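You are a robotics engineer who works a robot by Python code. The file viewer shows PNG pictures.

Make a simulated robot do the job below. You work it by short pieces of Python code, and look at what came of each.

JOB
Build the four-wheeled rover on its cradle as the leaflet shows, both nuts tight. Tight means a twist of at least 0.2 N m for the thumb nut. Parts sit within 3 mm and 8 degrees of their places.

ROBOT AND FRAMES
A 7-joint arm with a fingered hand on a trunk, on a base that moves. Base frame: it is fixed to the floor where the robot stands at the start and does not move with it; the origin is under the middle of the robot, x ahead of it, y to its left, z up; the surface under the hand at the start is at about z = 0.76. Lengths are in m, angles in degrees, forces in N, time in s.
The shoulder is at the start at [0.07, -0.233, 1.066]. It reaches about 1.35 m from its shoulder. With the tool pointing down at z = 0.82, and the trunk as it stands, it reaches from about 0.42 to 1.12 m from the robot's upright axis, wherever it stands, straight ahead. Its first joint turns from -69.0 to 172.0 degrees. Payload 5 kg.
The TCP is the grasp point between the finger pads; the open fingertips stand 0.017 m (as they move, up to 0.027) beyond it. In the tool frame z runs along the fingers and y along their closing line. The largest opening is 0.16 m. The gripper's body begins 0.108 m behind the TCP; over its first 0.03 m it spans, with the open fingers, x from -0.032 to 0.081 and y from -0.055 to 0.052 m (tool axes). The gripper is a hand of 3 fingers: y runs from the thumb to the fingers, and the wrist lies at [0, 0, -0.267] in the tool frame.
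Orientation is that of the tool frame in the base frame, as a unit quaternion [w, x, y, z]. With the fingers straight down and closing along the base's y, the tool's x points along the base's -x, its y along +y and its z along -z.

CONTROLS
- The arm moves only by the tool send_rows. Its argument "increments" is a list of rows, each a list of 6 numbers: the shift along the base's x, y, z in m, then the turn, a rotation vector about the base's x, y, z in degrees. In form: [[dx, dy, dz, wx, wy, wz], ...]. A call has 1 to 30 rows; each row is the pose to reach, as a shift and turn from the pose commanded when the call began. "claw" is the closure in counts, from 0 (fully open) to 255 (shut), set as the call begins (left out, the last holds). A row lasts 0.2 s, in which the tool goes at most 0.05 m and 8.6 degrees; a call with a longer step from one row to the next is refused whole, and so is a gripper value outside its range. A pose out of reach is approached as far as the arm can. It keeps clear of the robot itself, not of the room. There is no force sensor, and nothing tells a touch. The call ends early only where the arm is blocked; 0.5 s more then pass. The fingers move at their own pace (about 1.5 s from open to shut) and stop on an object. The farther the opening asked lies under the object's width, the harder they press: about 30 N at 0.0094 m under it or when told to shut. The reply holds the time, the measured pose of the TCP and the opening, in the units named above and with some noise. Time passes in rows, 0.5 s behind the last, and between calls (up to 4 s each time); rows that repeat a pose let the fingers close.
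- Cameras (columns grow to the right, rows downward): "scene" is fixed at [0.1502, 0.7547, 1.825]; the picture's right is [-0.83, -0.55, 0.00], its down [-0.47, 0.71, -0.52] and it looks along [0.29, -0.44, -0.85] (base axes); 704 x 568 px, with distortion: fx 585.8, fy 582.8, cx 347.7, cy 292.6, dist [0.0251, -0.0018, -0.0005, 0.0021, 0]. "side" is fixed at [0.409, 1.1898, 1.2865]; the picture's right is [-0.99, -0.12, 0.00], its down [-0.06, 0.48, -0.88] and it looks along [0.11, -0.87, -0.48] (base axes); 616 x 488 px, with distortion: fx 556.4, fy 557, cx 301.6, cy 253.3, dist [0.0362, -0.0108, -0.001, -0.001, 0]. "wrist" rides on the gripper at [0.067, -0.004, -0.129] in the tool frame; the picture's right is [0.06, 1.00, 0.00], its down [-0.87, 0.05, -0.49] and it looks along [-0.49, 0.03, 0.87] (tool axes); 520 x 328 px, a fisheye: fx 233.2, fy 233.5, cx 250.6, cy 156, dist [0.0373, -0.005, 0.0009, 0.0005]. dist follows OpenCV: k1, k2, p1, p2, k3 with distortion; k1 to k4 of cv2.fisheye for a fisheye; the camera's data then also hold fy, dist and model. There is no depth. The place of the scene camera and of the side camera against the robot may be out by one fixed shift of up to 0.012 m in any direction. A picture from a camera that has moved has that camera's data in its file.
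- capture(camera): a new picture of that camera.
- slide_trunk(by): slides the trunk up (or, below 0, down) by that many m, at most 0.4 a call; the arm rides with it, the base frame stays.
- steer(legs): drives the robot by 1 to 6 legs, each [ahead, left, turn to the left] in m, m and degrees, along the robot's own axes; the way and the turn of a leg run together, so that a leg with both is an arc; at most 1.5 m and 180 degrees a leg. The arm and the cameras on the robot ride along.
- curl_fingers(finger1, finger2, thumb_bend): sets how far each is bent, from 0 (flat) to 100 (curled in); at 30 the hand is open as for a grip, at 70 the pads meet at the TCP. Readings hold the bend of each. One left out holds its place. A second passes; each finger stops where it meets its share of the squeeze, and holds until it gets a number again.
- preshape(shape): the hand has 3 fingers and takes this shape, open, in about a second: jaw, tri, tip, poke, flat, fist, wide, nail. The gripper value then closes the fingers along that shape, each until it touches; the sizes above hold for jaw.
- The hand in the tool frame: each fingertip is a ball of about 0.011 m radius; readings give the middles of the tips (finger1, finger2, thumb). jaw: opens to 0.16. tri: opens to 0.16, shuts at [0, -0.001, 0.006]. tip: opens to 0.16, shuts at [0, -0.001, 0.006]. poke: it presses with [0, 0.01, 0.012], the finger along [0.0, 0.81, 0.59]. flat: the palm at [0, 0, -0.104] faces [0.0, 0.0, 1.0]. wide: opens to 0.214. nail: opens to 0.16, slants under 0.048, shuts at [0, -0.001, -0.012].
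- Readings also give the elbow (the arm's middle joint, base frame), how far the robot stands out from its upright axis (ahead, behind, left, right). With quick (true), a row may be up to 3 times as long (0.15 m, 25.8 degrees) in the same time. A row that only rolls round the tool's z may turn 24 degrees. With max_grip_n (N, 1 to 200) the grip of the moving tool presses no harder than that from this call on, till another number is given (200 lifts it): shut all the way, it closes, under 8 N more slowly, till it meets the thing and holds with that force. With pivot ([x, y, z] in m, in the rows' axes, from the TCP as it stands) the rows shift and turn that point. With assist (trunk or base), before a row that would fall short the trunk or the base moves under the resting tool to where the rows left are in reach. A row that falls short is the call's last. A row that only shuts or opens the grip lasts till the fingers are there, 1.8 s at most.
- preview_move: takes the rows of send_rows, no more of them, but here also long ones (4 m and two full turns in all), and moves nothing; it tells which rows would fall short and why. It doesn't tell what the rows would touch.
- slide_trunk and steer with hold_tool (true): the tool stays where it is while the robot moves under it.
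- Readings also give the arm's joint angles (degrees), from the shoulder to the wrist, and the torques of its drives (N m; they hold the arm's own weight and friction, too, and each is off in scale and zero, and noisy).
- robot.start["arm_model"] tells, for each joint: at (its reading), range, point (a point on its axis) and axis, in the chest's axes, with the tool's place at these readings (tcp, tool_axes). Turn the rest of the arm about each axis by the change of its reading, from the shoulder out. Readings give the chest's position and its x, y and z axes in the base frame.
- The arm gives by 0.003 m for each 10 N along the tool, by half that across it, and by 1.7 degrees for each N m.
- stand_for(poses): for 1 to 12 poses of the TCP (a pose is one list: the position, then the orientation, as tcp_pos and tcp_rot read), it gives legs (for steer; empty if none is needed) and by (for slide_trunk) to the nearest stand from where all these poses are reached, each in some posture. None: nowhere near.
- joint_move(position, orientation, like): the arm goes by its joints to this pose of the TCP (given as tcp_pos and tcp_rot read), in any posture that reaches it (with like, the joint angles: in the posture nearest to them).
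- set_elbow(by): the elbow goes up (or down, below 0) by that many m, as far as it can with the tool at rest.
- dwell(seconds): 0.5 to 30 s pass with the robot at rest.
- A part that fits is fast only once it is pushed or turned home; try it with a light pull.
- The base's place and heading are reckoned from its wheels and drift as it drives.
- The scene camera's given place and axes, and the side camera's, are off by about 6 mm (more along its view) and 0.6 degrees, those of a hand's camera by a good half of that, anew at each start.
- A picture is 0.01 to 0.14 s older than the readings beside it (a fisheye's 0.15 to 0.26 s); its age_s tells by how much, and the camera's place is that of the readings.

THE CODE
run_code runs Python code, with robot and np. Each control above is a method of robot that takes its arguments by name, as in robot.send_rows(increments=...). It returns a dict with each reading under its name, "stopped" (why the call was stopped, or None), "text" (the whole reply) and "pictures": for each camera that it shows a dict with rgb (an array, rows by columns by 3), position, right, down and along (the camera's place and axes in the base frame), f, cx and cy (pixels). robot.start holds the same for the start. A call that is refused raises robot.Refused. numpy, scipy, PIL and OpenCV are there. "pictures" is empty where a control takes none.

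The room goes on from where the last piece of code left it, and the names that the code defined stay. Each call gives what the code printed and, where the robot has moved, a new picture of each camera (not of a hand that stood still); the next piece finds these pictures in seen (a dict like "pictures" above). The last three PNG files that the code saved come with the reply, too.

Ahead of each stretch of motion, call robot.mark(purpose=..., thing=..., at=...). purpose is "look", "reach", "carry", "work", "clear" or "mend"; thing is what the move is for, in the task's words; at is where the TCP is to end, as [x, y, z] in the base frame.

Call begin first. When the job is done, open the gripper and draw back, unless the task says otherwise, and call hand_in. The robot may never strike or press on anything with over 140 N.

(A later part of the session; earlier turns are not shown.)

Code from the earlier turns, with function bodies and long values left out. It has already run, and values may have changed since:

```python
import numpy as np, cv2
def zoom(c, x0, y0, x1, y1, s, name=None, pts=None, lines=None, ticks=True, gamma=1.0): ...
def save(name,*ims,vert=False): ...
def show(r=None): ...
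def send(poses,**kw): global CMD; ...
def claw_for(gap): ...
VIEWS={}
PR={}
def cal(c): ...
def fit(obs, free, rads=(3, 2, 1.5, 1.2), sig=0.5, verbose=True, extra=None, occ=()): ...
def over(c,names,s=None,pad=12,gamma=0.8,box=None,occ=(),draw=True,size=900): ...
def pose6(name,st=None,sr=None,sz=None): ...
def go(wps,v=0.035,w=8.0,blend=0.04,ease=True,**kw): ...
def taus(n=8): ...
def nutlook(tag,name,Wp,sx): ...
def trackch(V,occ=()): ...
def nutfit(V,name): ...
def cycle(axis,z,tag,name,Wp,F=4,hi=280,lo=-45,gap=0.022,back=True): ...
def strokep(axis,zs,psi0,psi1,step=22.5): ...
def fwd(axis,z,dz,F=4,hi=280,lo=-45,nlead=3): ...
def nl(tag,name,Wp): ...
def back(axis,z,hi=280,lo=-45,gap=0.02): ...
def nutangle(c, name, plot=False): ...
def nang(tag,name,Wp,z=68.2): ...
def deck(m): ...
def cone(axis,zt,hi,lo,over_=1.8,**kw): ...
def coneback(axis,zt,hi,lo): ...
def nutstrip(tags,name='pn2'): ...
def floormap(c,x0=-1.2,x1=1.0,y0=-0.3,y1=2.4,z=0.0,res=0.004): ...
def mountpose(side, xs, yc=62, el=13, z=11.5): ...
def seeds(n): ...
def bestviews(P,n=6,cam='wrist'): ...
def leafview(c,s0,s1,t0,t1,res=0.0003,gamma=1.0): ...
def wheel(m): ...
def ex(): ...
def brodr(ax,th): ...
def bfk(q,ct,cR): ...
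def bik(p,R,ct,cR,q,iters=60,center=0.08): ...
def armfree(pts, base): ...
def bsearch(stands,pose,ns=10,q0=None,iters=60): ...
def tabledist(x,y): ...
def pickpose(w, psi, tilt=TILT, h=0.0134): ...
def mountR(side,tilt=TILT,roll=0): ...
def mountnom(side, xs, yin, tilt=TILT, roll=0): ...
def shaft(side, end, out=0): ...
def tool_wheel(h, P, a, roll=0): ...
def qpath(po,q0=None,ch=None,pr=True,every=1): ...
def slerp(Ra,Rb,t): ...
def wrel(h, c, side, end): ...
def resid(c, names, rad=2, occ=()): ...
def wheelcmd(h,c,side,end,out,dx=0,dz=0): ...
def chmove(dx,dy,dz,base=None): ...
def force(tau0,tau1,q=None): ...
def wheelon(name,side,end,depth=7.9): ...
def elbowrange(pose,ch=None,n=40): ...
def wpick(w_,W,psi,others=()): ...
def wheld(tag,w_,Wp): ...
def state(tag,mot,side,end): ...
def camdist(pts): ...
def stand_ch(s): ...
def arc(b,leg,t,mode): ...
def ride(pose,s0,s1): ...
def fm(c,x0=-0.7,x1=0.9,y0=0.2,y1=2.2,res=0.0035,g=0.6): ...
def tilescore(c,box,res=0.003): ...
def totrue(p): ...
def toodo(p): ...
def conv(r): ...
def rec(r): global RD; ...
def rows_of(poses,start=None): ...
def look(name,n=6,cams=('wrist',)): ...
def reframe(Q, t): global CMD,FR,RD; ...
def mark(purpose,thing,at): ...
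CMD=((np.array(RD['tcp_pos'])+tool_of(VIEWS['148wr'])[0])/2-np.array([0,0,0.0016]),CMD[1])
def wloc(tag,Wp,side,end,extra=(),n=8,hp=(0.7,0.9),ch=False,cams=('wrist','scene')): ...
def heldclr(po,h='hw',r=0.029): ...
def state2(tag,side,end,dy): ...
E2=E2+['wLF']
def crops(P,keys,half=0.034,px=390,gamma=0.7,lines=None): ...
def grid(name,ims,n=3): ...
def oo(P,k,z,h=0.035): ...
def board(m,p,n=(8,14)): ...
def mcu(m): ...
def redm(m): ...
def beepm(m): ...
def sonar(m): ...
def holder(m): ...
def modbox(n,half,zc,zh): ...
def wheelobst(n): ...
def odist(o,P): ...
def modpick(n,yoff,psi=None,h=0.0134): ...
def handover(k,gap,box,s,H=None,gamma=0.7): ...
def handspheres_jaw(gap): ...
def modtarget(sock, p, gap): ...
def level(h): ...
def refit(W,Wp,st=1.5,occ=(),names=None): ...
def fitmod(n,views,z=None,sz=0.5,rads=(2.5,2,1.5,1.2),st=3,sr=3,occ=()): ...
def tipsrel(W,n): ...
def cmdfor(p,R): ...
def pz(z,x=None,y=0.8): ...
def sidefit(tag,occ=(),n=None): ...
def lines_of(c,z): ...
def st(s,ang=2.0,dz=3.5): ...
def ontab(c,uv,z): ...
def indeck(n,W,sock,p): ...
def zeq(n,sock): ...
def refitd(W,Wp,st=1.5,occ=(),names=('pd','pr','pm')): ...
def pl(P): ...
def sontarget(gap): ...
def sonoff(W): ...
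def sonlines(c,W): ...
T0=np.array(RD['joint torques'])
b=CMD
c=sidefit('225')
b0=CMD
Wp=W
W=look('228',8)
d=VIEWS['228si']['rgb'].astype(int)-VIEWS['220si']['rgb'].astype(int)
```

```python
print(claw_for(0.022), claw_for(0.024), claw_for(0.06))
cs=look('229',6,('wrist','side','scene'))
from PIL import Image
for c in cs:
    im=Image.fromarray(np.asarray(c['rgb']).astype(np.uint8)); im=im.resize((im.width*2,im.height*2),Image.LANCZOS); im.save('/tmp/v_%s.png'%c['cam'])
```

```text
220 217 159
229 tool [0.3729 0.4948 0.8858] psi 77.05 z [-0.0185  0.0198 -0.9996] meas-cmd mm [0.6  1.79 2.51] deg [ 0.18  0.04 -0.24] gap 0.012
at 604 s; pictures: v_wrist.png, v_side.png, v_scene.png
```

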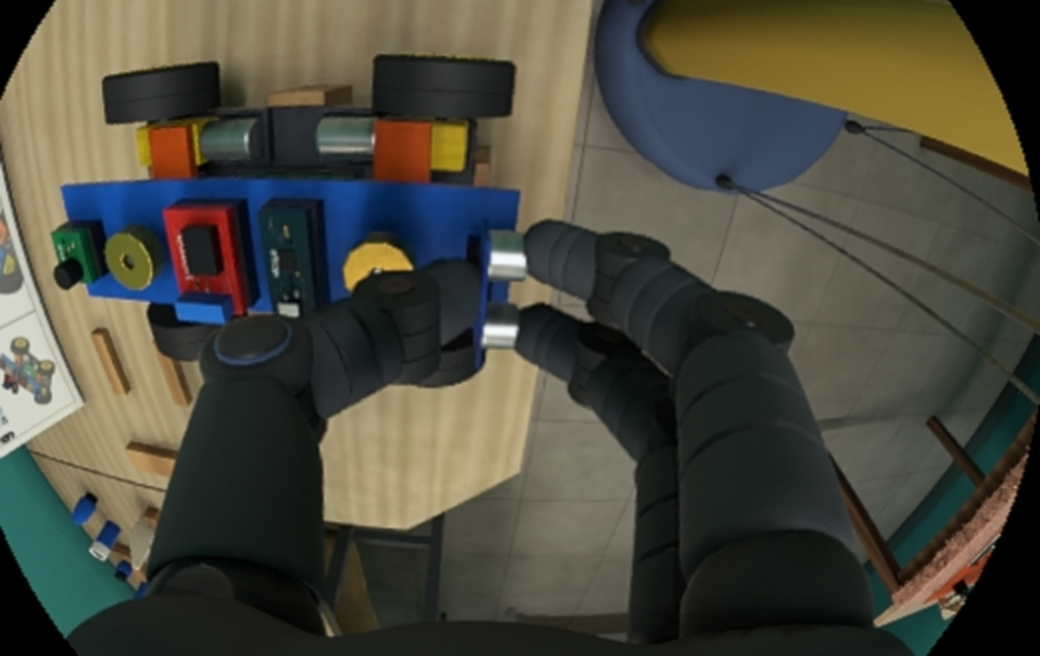

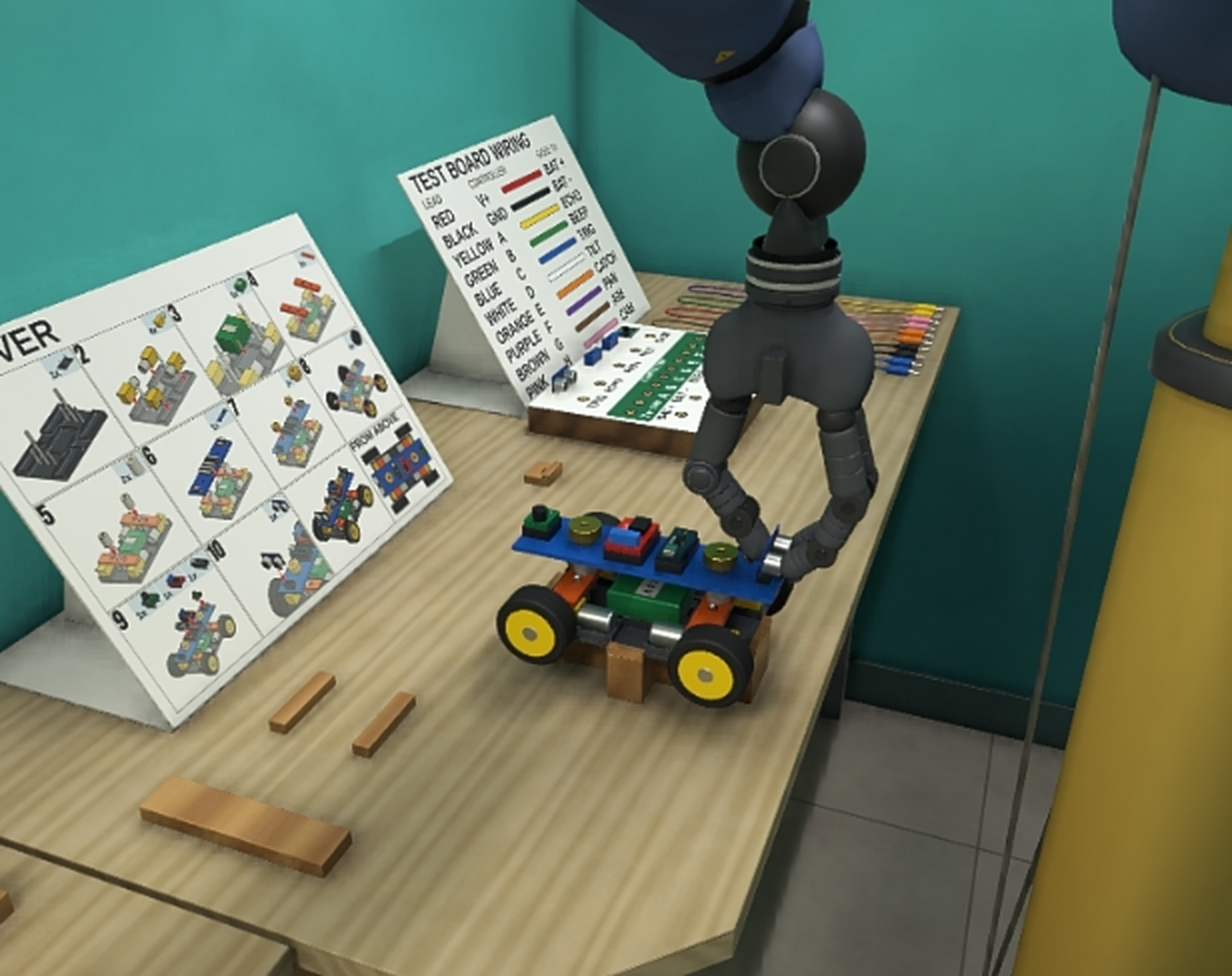

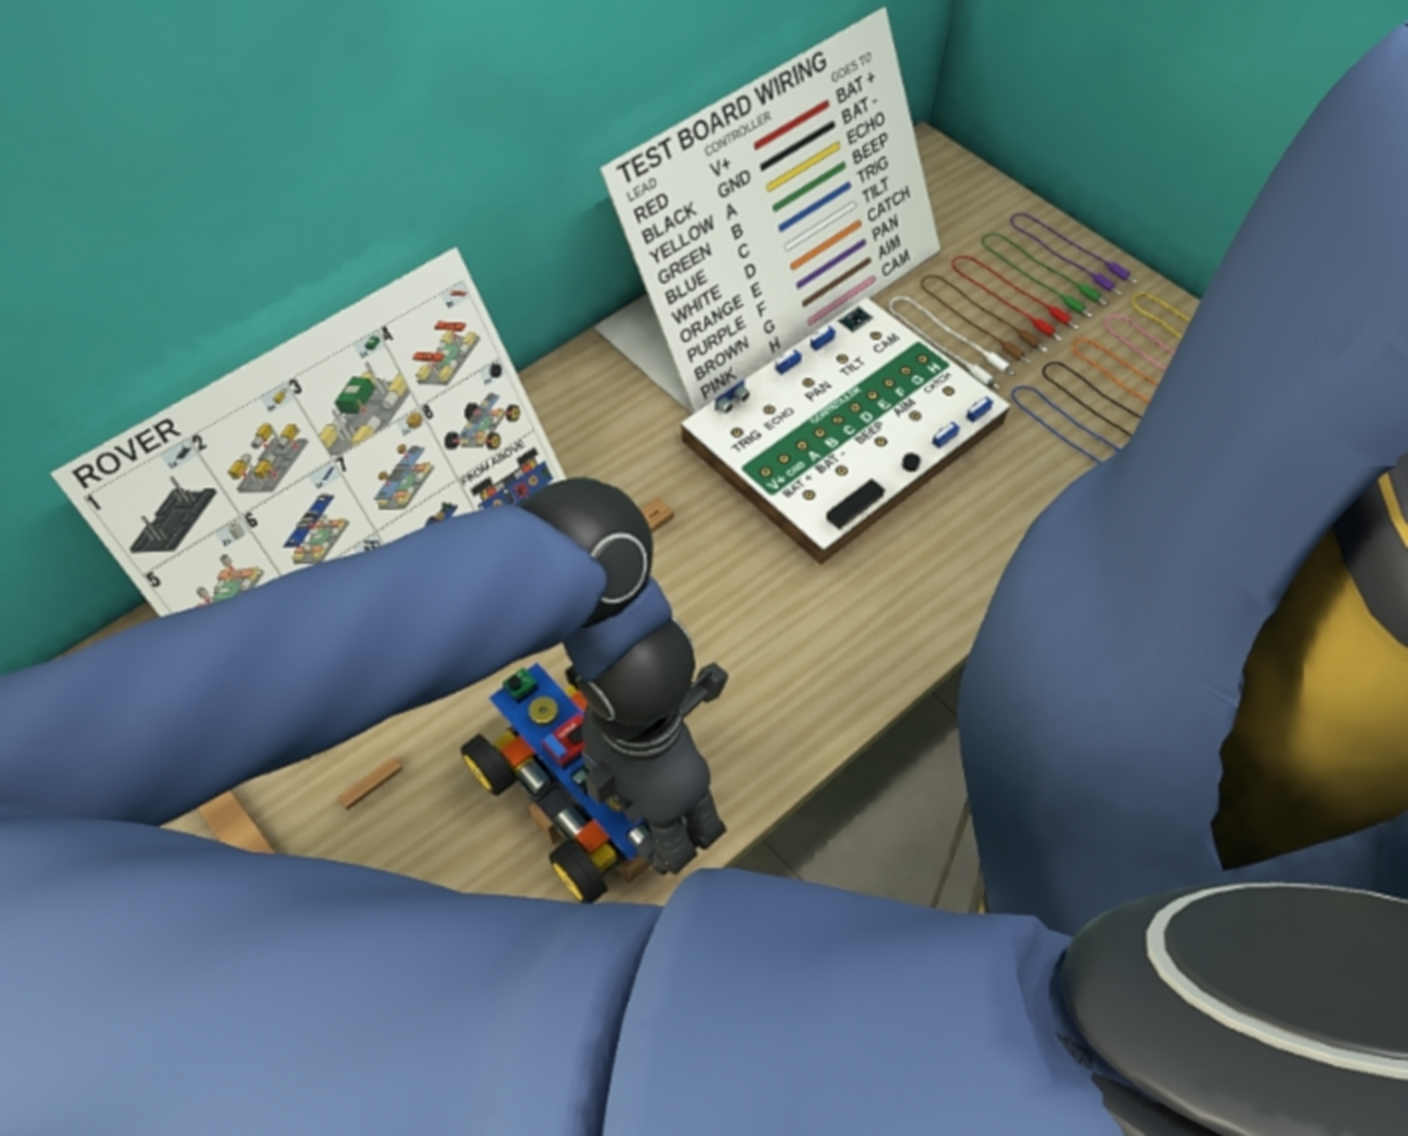

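```python
END=(CMD[0]+np.array([-0.0,0.0,0.13]),CMD[1])
mark('clear','sonar module',END[0])
r=send([CMD,CMD],claw=claw_for(0.024),max_grip_n=30); show()
cs=look('230',6,('wrist','side'))
a=zoom(VIEWS['230wr'],200,90,300,210,7); b=zoom(VIEWS['230si'],340,235,440,325,8)
save('rel',a); save('rel2',b)
```

```text
t 605.3 stop None p [0.3727 0.4949 0.8868] psi 77.17 z [-0.0155  0.0183 -0.9997] gap 0.0218 q [-41.5, 72.3, -104.6, 127.6, 72.7, -29.2, 0.3] 
  tau [-22.34, 28.04, -15.44, 6.01, -0.31, -0.65, -0.27] tips [[0.0158, 0.0215, 0.0064], [-0.0151, 0.0222, 0.0064], [-0.0006, -0.0198, 0.0042]] base [np.float64(-0.1187), np.float64(0.47), 126.56] chest [-0.1106, 0.4735, 1.5199]
230 tool [0.3736 0.4949 0.885 ] psi 77.04 z [-0.0159  0.0202 -0.9997] meas-cmd mm [1.34 1.87 1.76] deg [ 0.21 -0.11 -0.25] gap 0.0218
Traceback (most recent call last):
  File "code359", line 7, in <module>
    save('rel',a); save('rel2',b)
    ~~~~^^^^^^^^^
ValueError: unknown file extension:
at 605 s; pictures: scene, wrist, side
```

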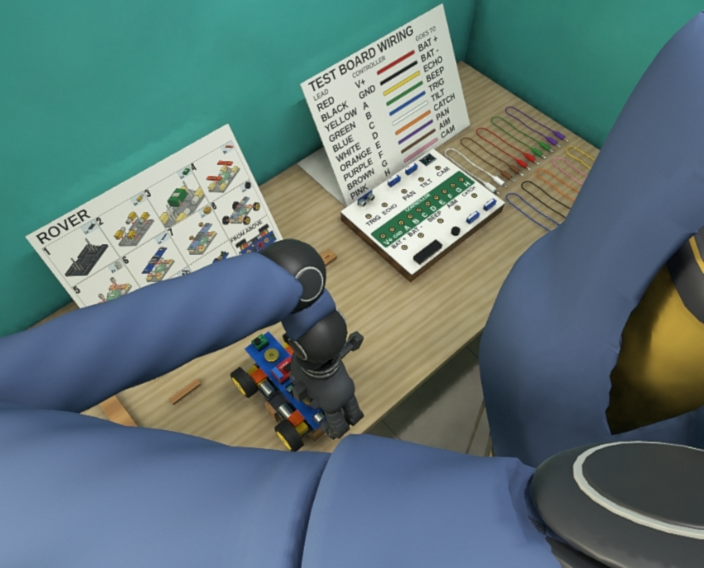

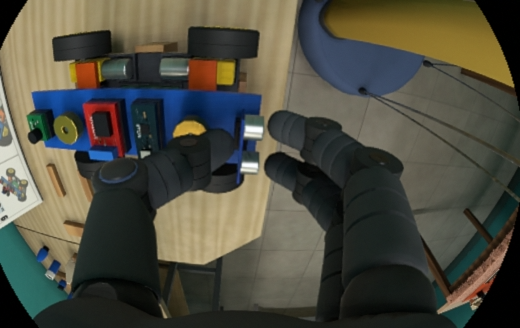

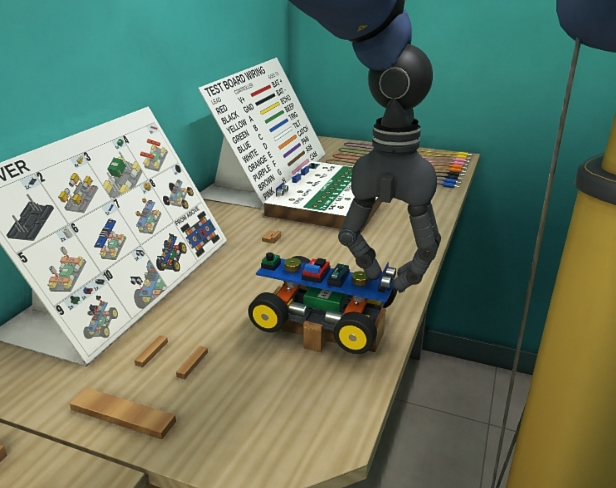

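```python
def pair(k0,k1,box,s,name):
    save(name,zoom(VIEWS[k0],*box,s),zoom(VIEWS[k1],*box,s))
pair('229wr','230wr',(210,90,290,200),7,'/tmp/a.png')
pair('229si','230si',(355,245,425,315),9,'/tmp/b.png')
```

```text
at 605 s; pictures: a.png, b.png
```

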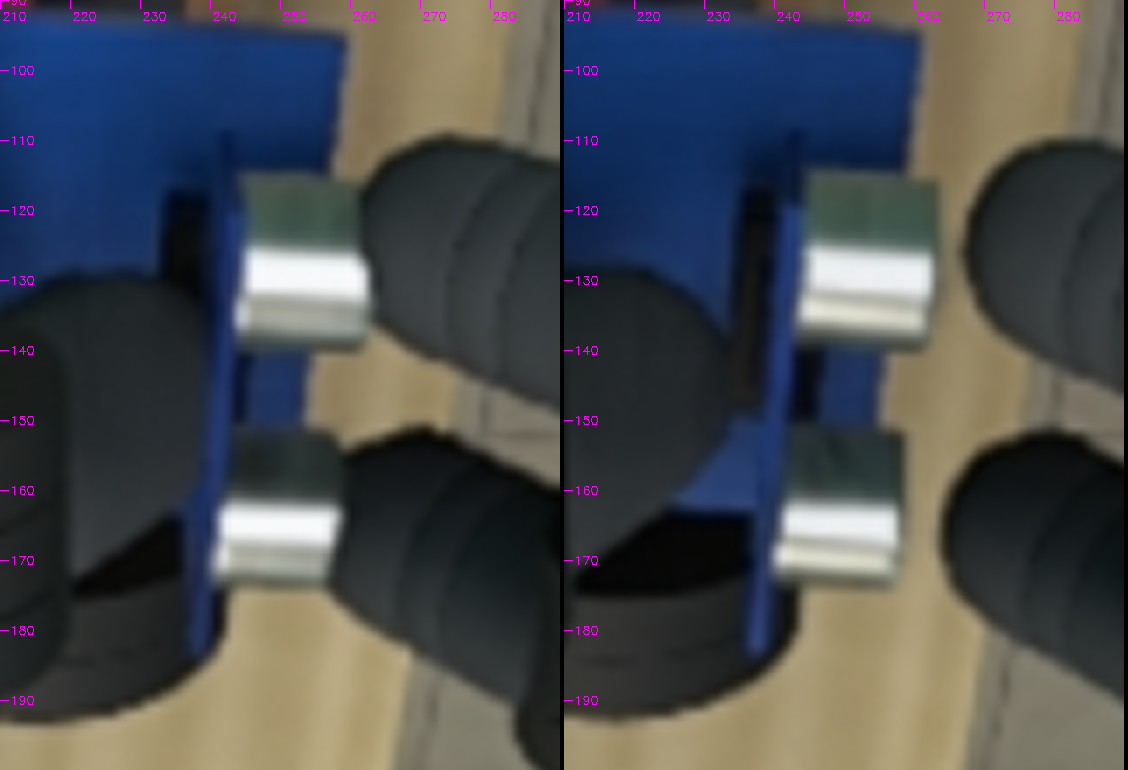

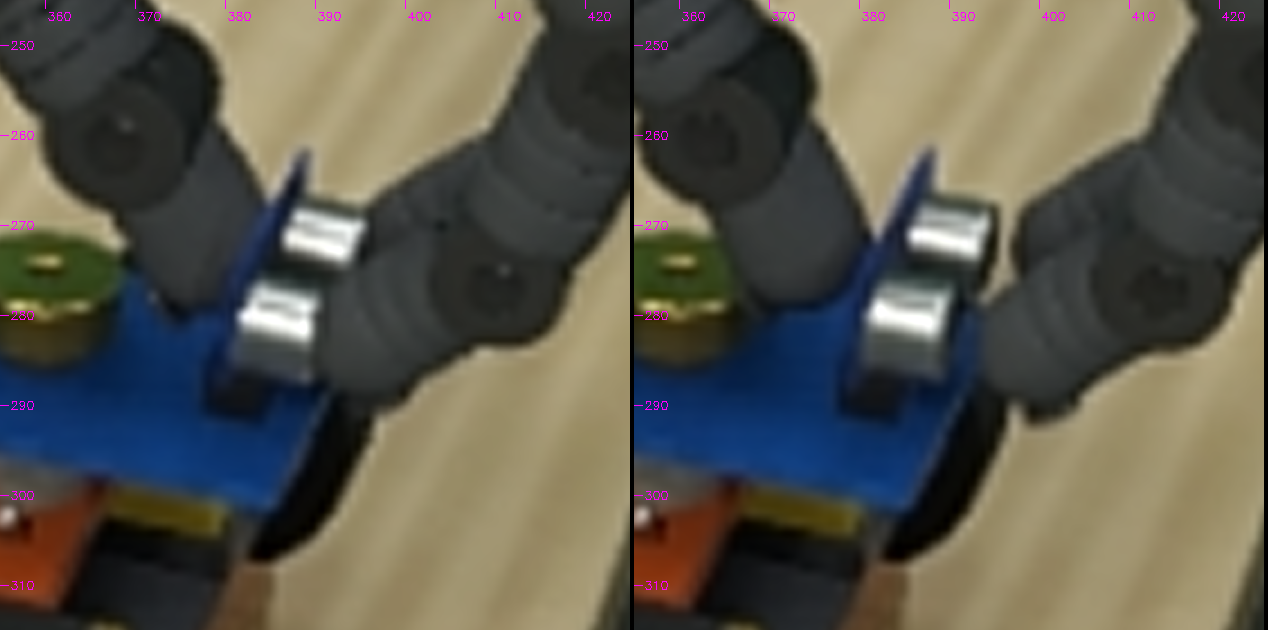

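```python
P1=(CMD[0]+np.array([0,0,0.04]),CMD[1]); END=(CMD[0]+np.array([0,0,0.14]),CMD[1])
print(robot.preview_move(increments=[[0,0,0.04,0,0,0],[0,0,0.09,0,0,0],[0,0,0.14,0,0,0]])['text'])
mark('clear','sonar module',END[0])
go([P1],v=0.06); show()
go([END],v=0.10,claw=0); show()
cs=look('231',10,('wrist','side','scene'))
for c in cs:
    im=Image.fromarray(np.asarray(c['rgb']).astype(np.uint8)); im=im.resize((im.width*2,im.height*2),Image.LANCZOS); im.save('/tmp/v_%s.png'%c['cam'])
```

```text
every row is in reach
fingertips at the last pose, as now bent (base frame): [[0.345, 0.46, 1.02], [0.353, 0.489, 1.019], [0.39, 0.463, 1.022]]
t 606.7 stop None p [0.3723 0.4933 0.9262] psi 77.17 z [-0.0155  0.0183 -0.9997] gap 0.024 q [-44.6, 73.6, -105.6, 131.2, 76.8, -26.5, -3.5] 
  tau [-21.99, 25.54, -14.43, 6.71, -0.11, -0.21, -0.2] tips [[0.0158, 0.0215, 0.0064], [-0.0151, 0.0222, 0.0064], [-0.0004, -0.0234, 0.0045]] base [np.float64(-0.1186), np.float64(0.47), 126.56] chest [-0.1102, 0.4733, 1.5199]
t 608.9 stop None p [0.3729 0.4934 1.025 ] psi 77.17 z [-0.0155  0.0183 -0.9997] gap 0.1584 q [-58.5, 76.6, -103.4, 139.0, 84.7, -16.7, -11.5] 
  tau [-21.62, 19.43, -15.13, 4.7, -0.27, -0.09, -0.21] tips [[0.0152, 0.0902, 0.0067], [-0.0152, 0.0903, 0.0063], [-0.0002, -0.0921, 0.0046]] base [np.float64(-0.1186), np.float64(0.47), 126.56] chest [-0.1107, 0.4722, 1.5188]
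231 tool [0.3718 0.4943 1.0247] psi 77.11 z [-0.0159  0.0185 -0.9997] meas-cmd mm [-0.43  1.27  1.44] deg [ 0.11 -0.11 -0.17] gap 0.1584
at 609 s; pictures: scene, wrist, side, v_wrist.png, v_side.png, v_scene.png
```

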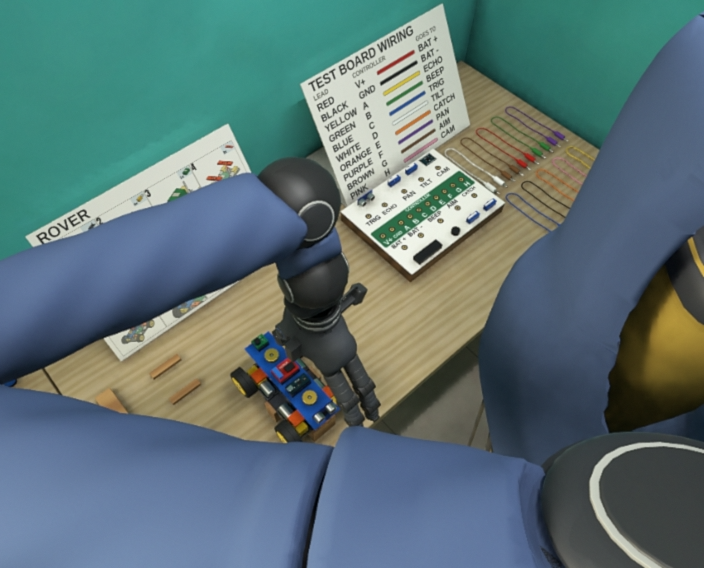

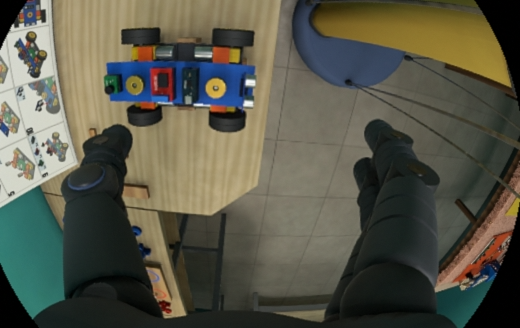

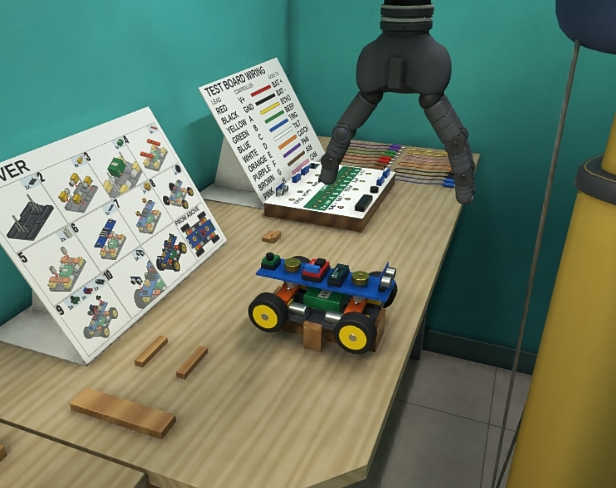

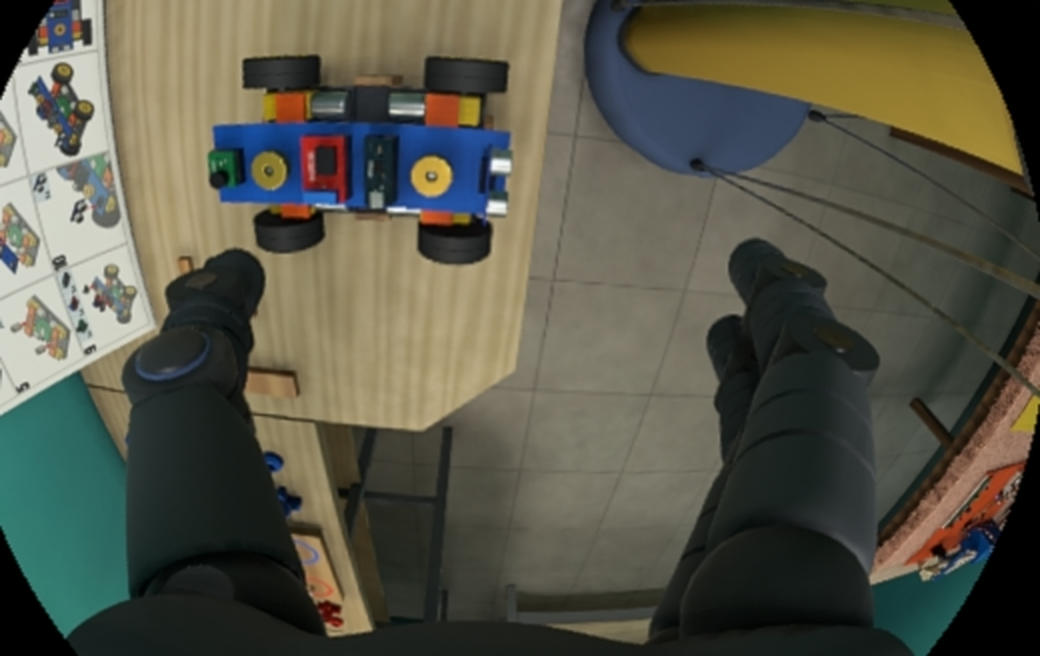

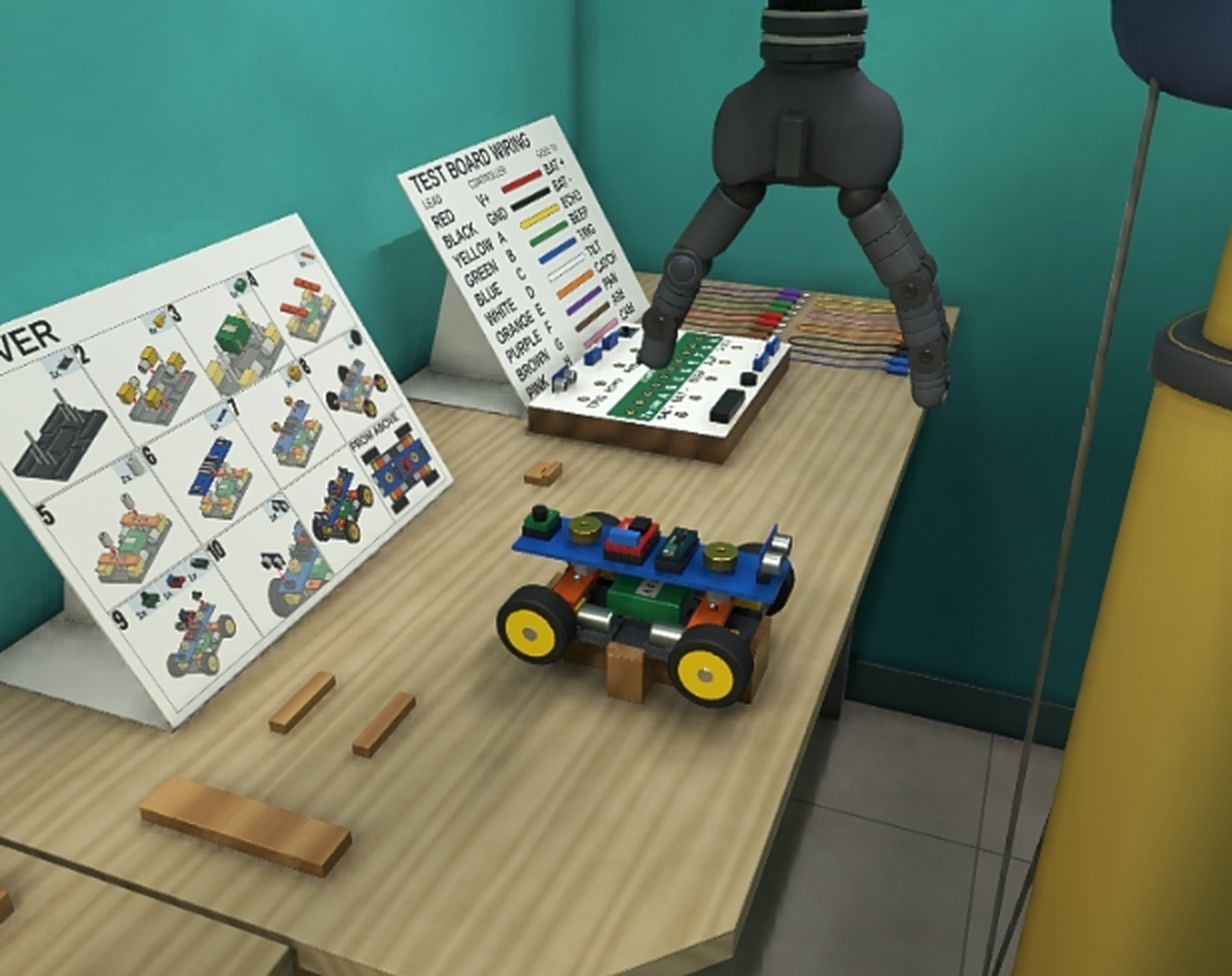

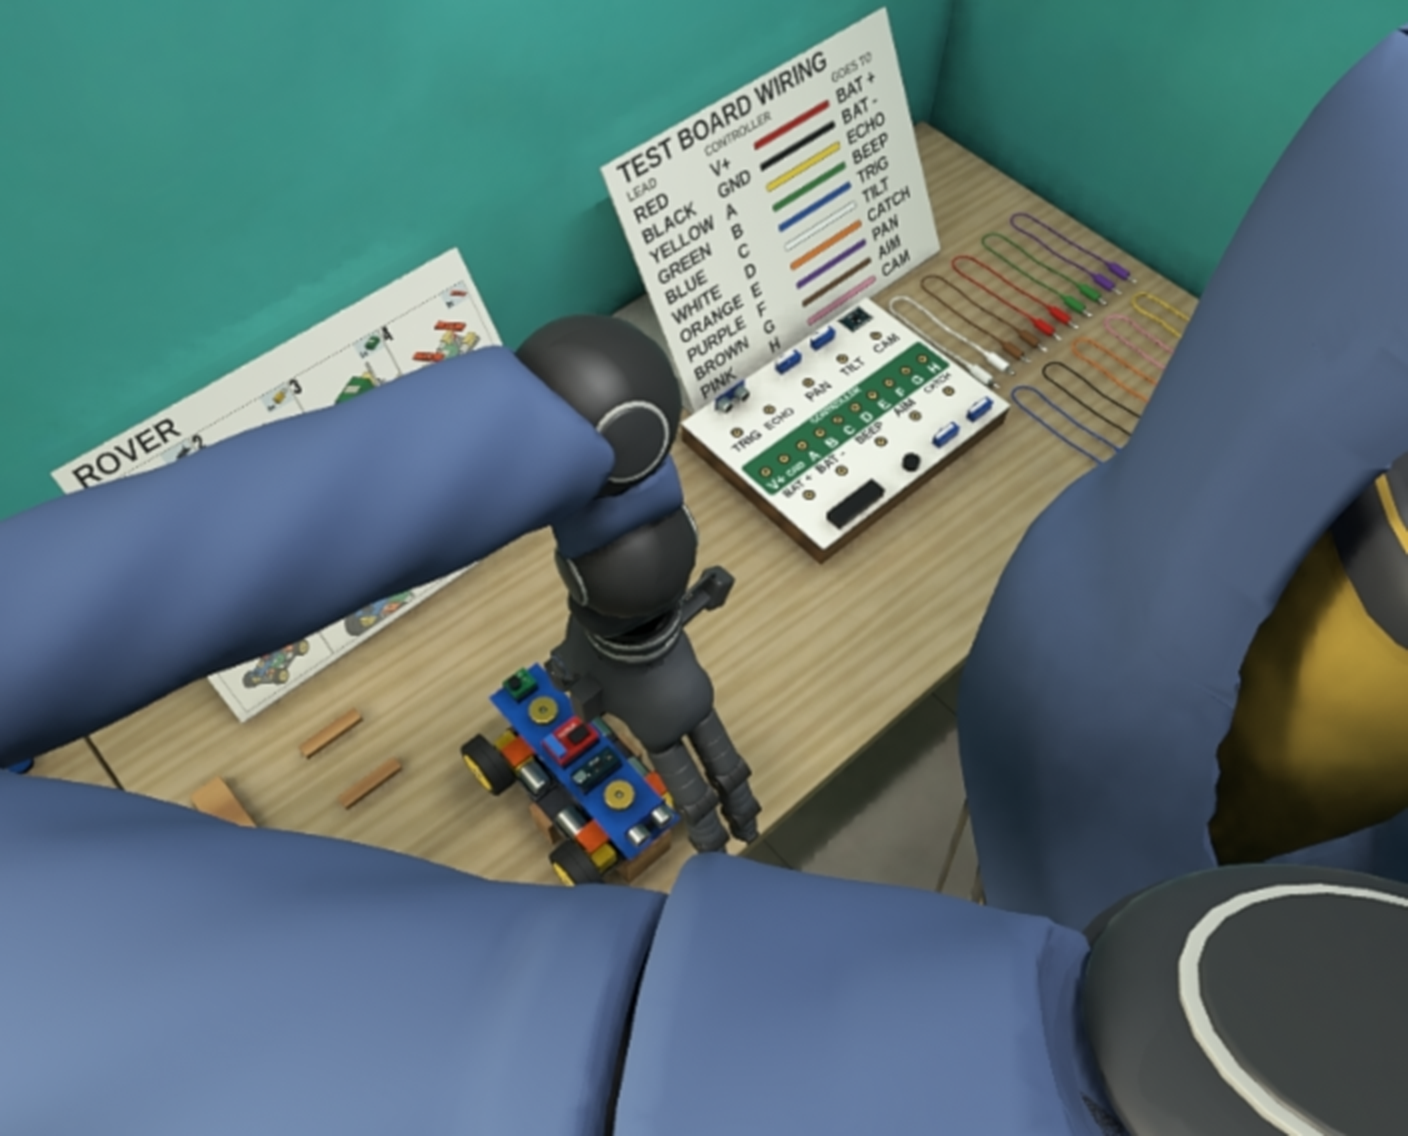

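```python
save('/tmp/a.png',zoom(VIEWS['231si'],240,240,410,365,7,gamma=0.8))
save('/tmp/b.png',zoom(VIEWS['231wr'],95,20,270,140,7,gamma=0.8))
S=robot.start['pictures']
def up(a,s=1): return cv2.resize(np.asarray(a).astype(np.uint8),None,fx=s,fy=s,interpolation=cv2.INTER_CUBIC)
r1=np.hstack([up(S['side']['rgb']),up(VIEWS['231si']['rgb'])]); r2=np.hstack([up(S['scene']['rgb']),up(VIEWS['231sc']['rgb'])])
r1=np.pad(r1,((0,0),(0,r2.shape[1]-r1.shape[1]),(0,0)))
Image.fromarray(np.vstack([r1,r2])).save('/tmp/c.png')
print([k for k in VIEWS if k.endswith('si')][-30:])
```

```text
['184si', '187si', '193si', '194si', '195si', '198si', '199si', '200si', '204si', '205si', '209si', '210si', '211si', '212si', '214si', '215si', '218si', '219si', '220si', '221si', '222si', '223si', '224si', '225si', '226si', '227si', '228si', '229si', '230si', '231si']
at 609 s; pictures: a.png, b.png, c.png
```

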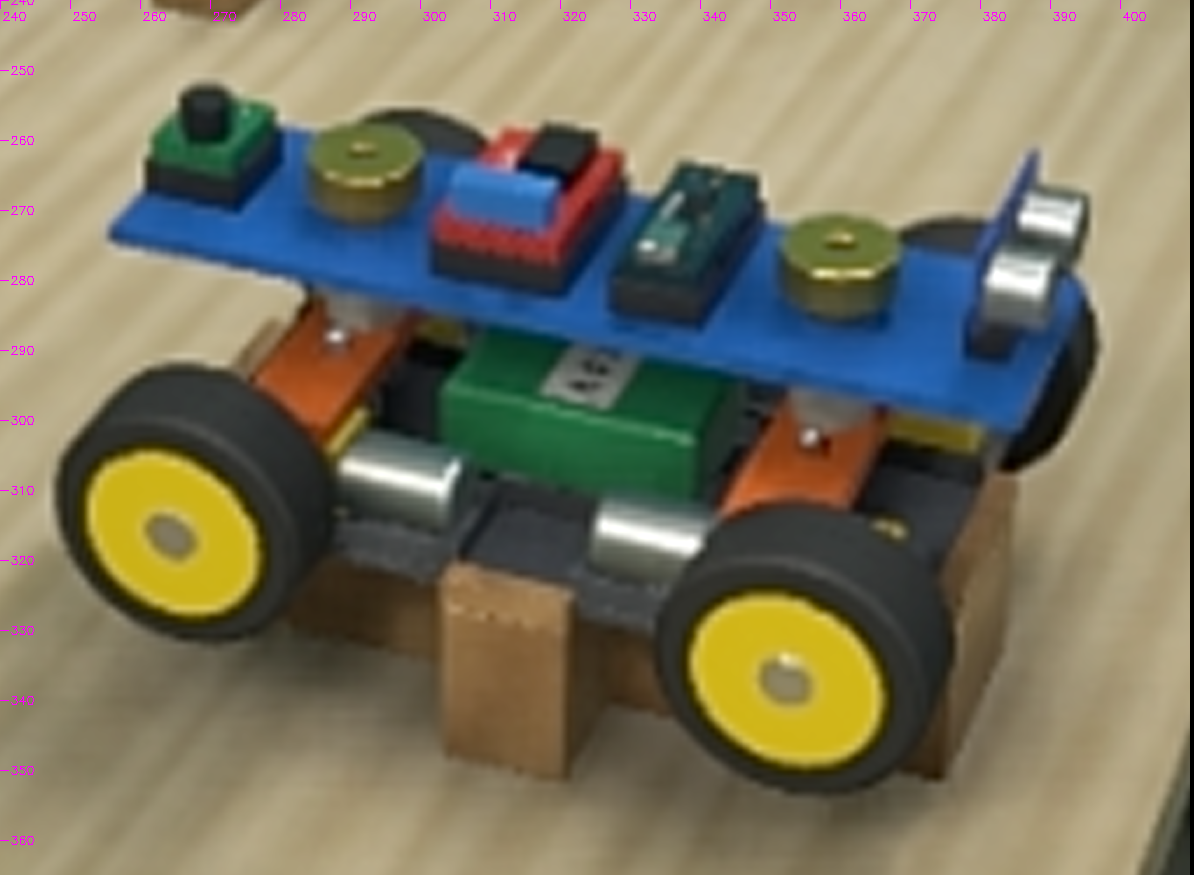

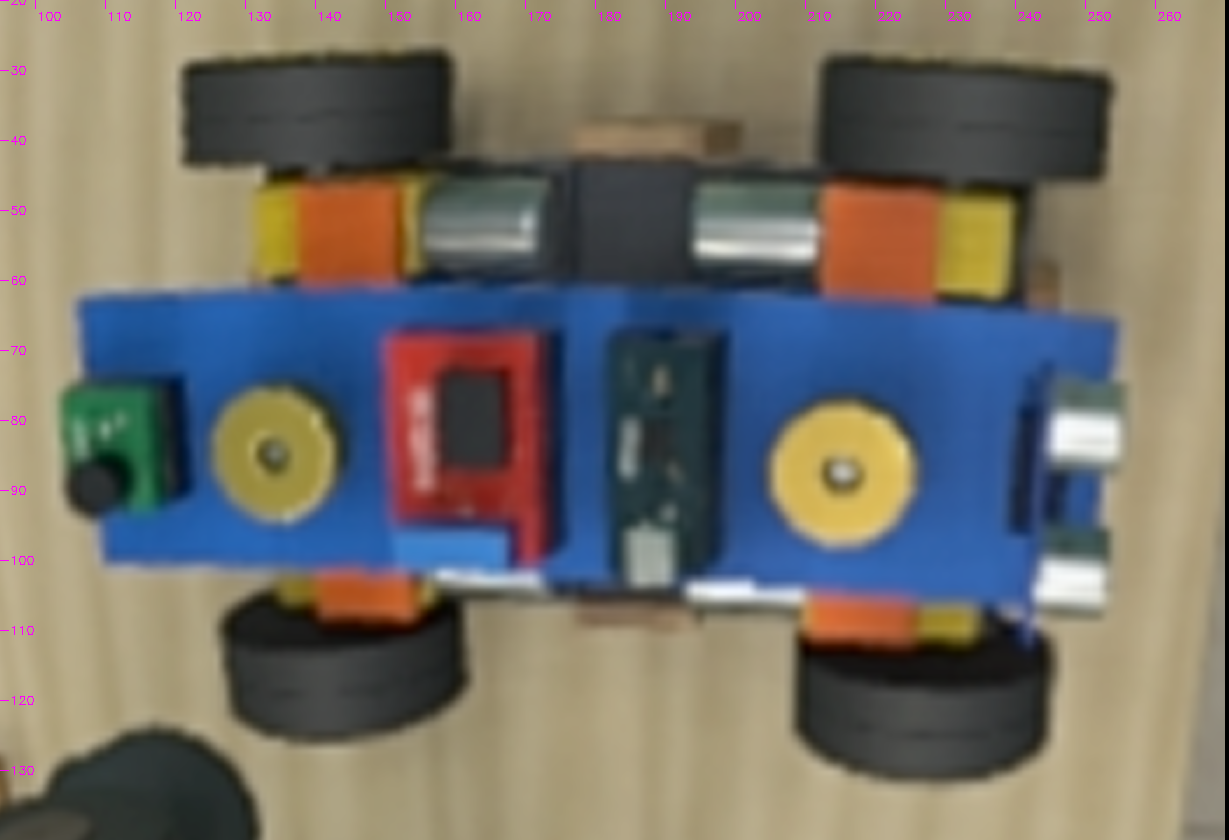

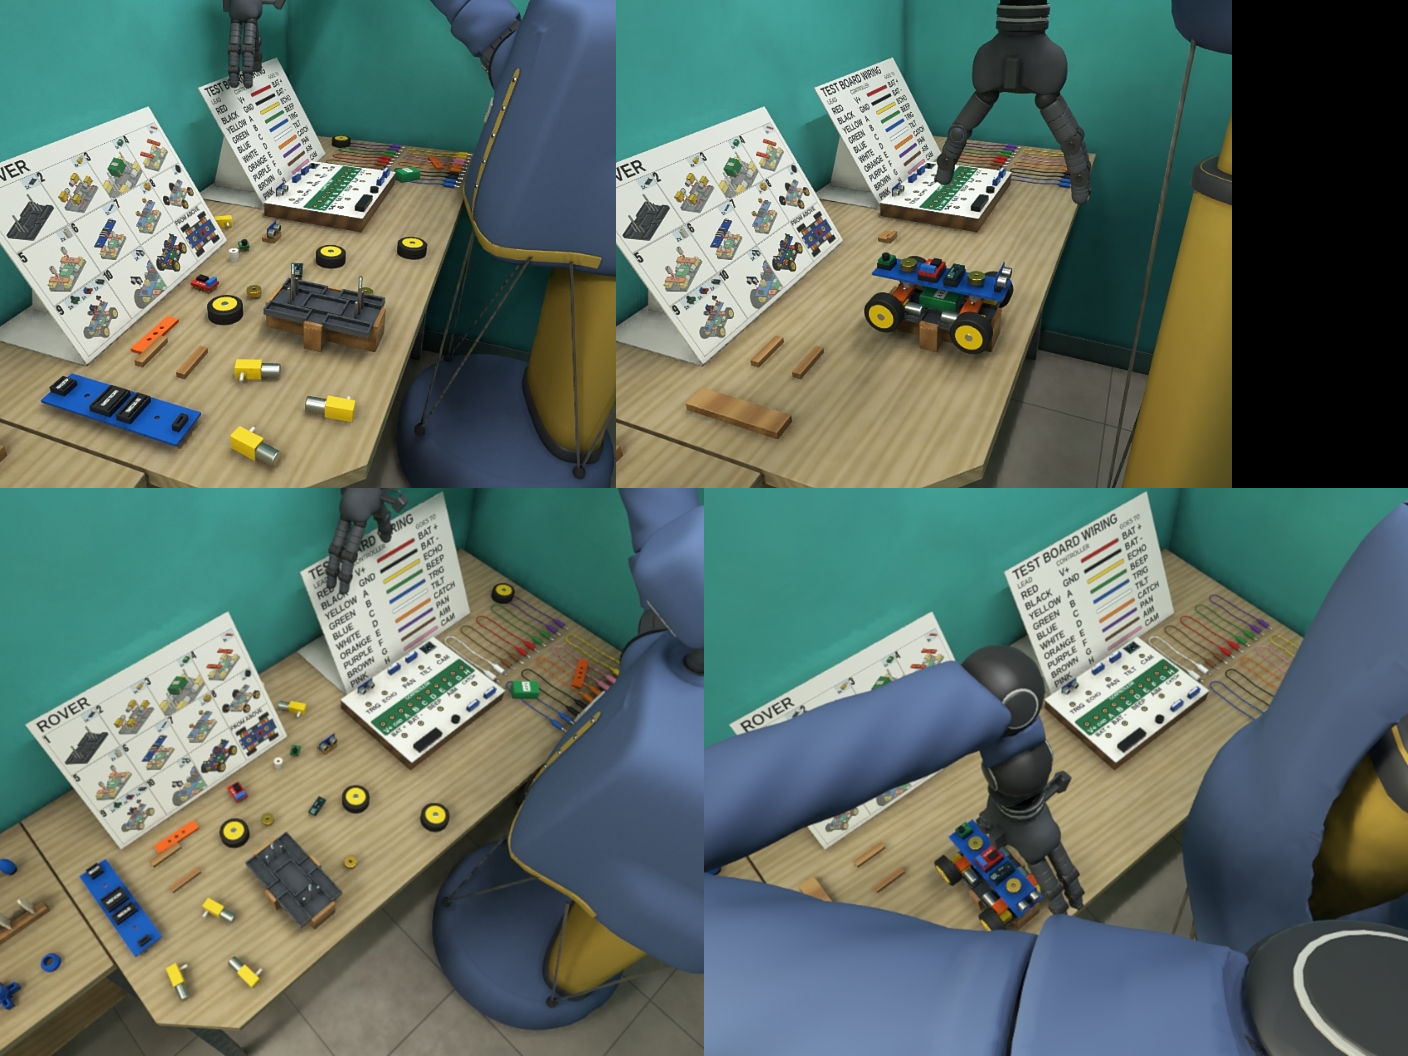

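```python
def shift(k0,k1,box):
    x0,y0,x1,y1=box
    g=lambda k:cv2.cvtColor(np.asarray(VIEWS[k]['rgb']).astype(np.float32),cv2.COLOR_RGB2GRAY)[y0:y1,x0:x1]
    W=np.eye(2,3,dtype=np.float32)
    cc,W=cv2.findTransformECC(g(k0),g(k1),W,cv2.MOTION_TRANSLATION,(3,200,1e-6),None,1)
    return round(cc,3),np.round(W[:,2],2)
for k in('205si','211si','214si','215si','218si'):
    try: print(k,'near wheel',shift(k,'231si',(332,312,378,354)),'far wheel',shift(k,'231si',(246,292,290,333)),'deck far',shift(k,'231si',(255,250,330,285)),'ref',shift(k,'231si',(60,330,220,440)))
    except Exception as e: print(k,e)
save('/tmp/a.png',*[zoom(VIEWS[k],368,253,402,300,12) for k in('225si','228si','231si')])
```

```text
205si near wheel (0.99, array([-0.23,  0.29], dtype=float32)) far wheel (0.989, array([-0.17,  0.15], dtype=float32)) deck far (0.918, array([-0.01,  0.02], dtype=float32)) ref (0.769, array([ 0.11, -0.06], dtype=float32))
211si near wheel (0.99, array([-0.24,  0.32], dtype=float32)) far wheel (0.991, array([-0.09,  0.16], dtype=float32)) deck far (0.851, array([-0.09,  0.3 ], dtype=float32)) ref (0.687, array([ 0.09, -0.04], dtype=float32))
214si near wheel (0.99, array([-0.56,  0.3 ], dtype=float32)) far wheel (0.987, array([-0.23, -0.06], dtype=float32)) deck far (0.745, array([-0.04,  0.13], dtype=float32)) ref (0.627, array([ 0.13, -0.02], dtype=float32))
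215si near wheel (0.989, array([-0.56,  0.31], dtype=float32)) far wheel (0.981, array([-0.31, -0.09], dtype=float32)) deck far (0.99, array([-0.06,  0.02], dtype=float32)) ref (0.74, array([ 0.11, -0.03], dtype=float32))
218si near wheel (0.989, array([-0.56,  0.32], dtype=float32)) far wheel (0.981, array([-0.31, -0.09], dtype=float32)) deck far (0.99, array([-0.03,  0.02], dtype=float32)) ref (0.771, array([ 0.08, -0.01], dtype=float32))
at 609 s; pictures: a.png
```

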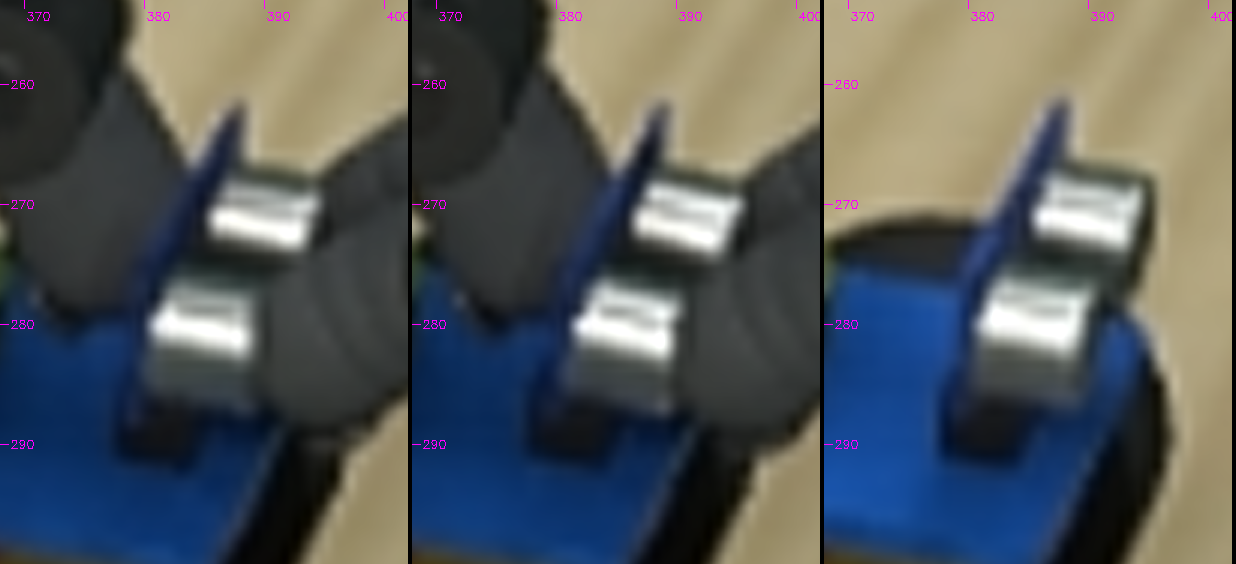

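Request:
hand_in()

```text
Handed in.
```

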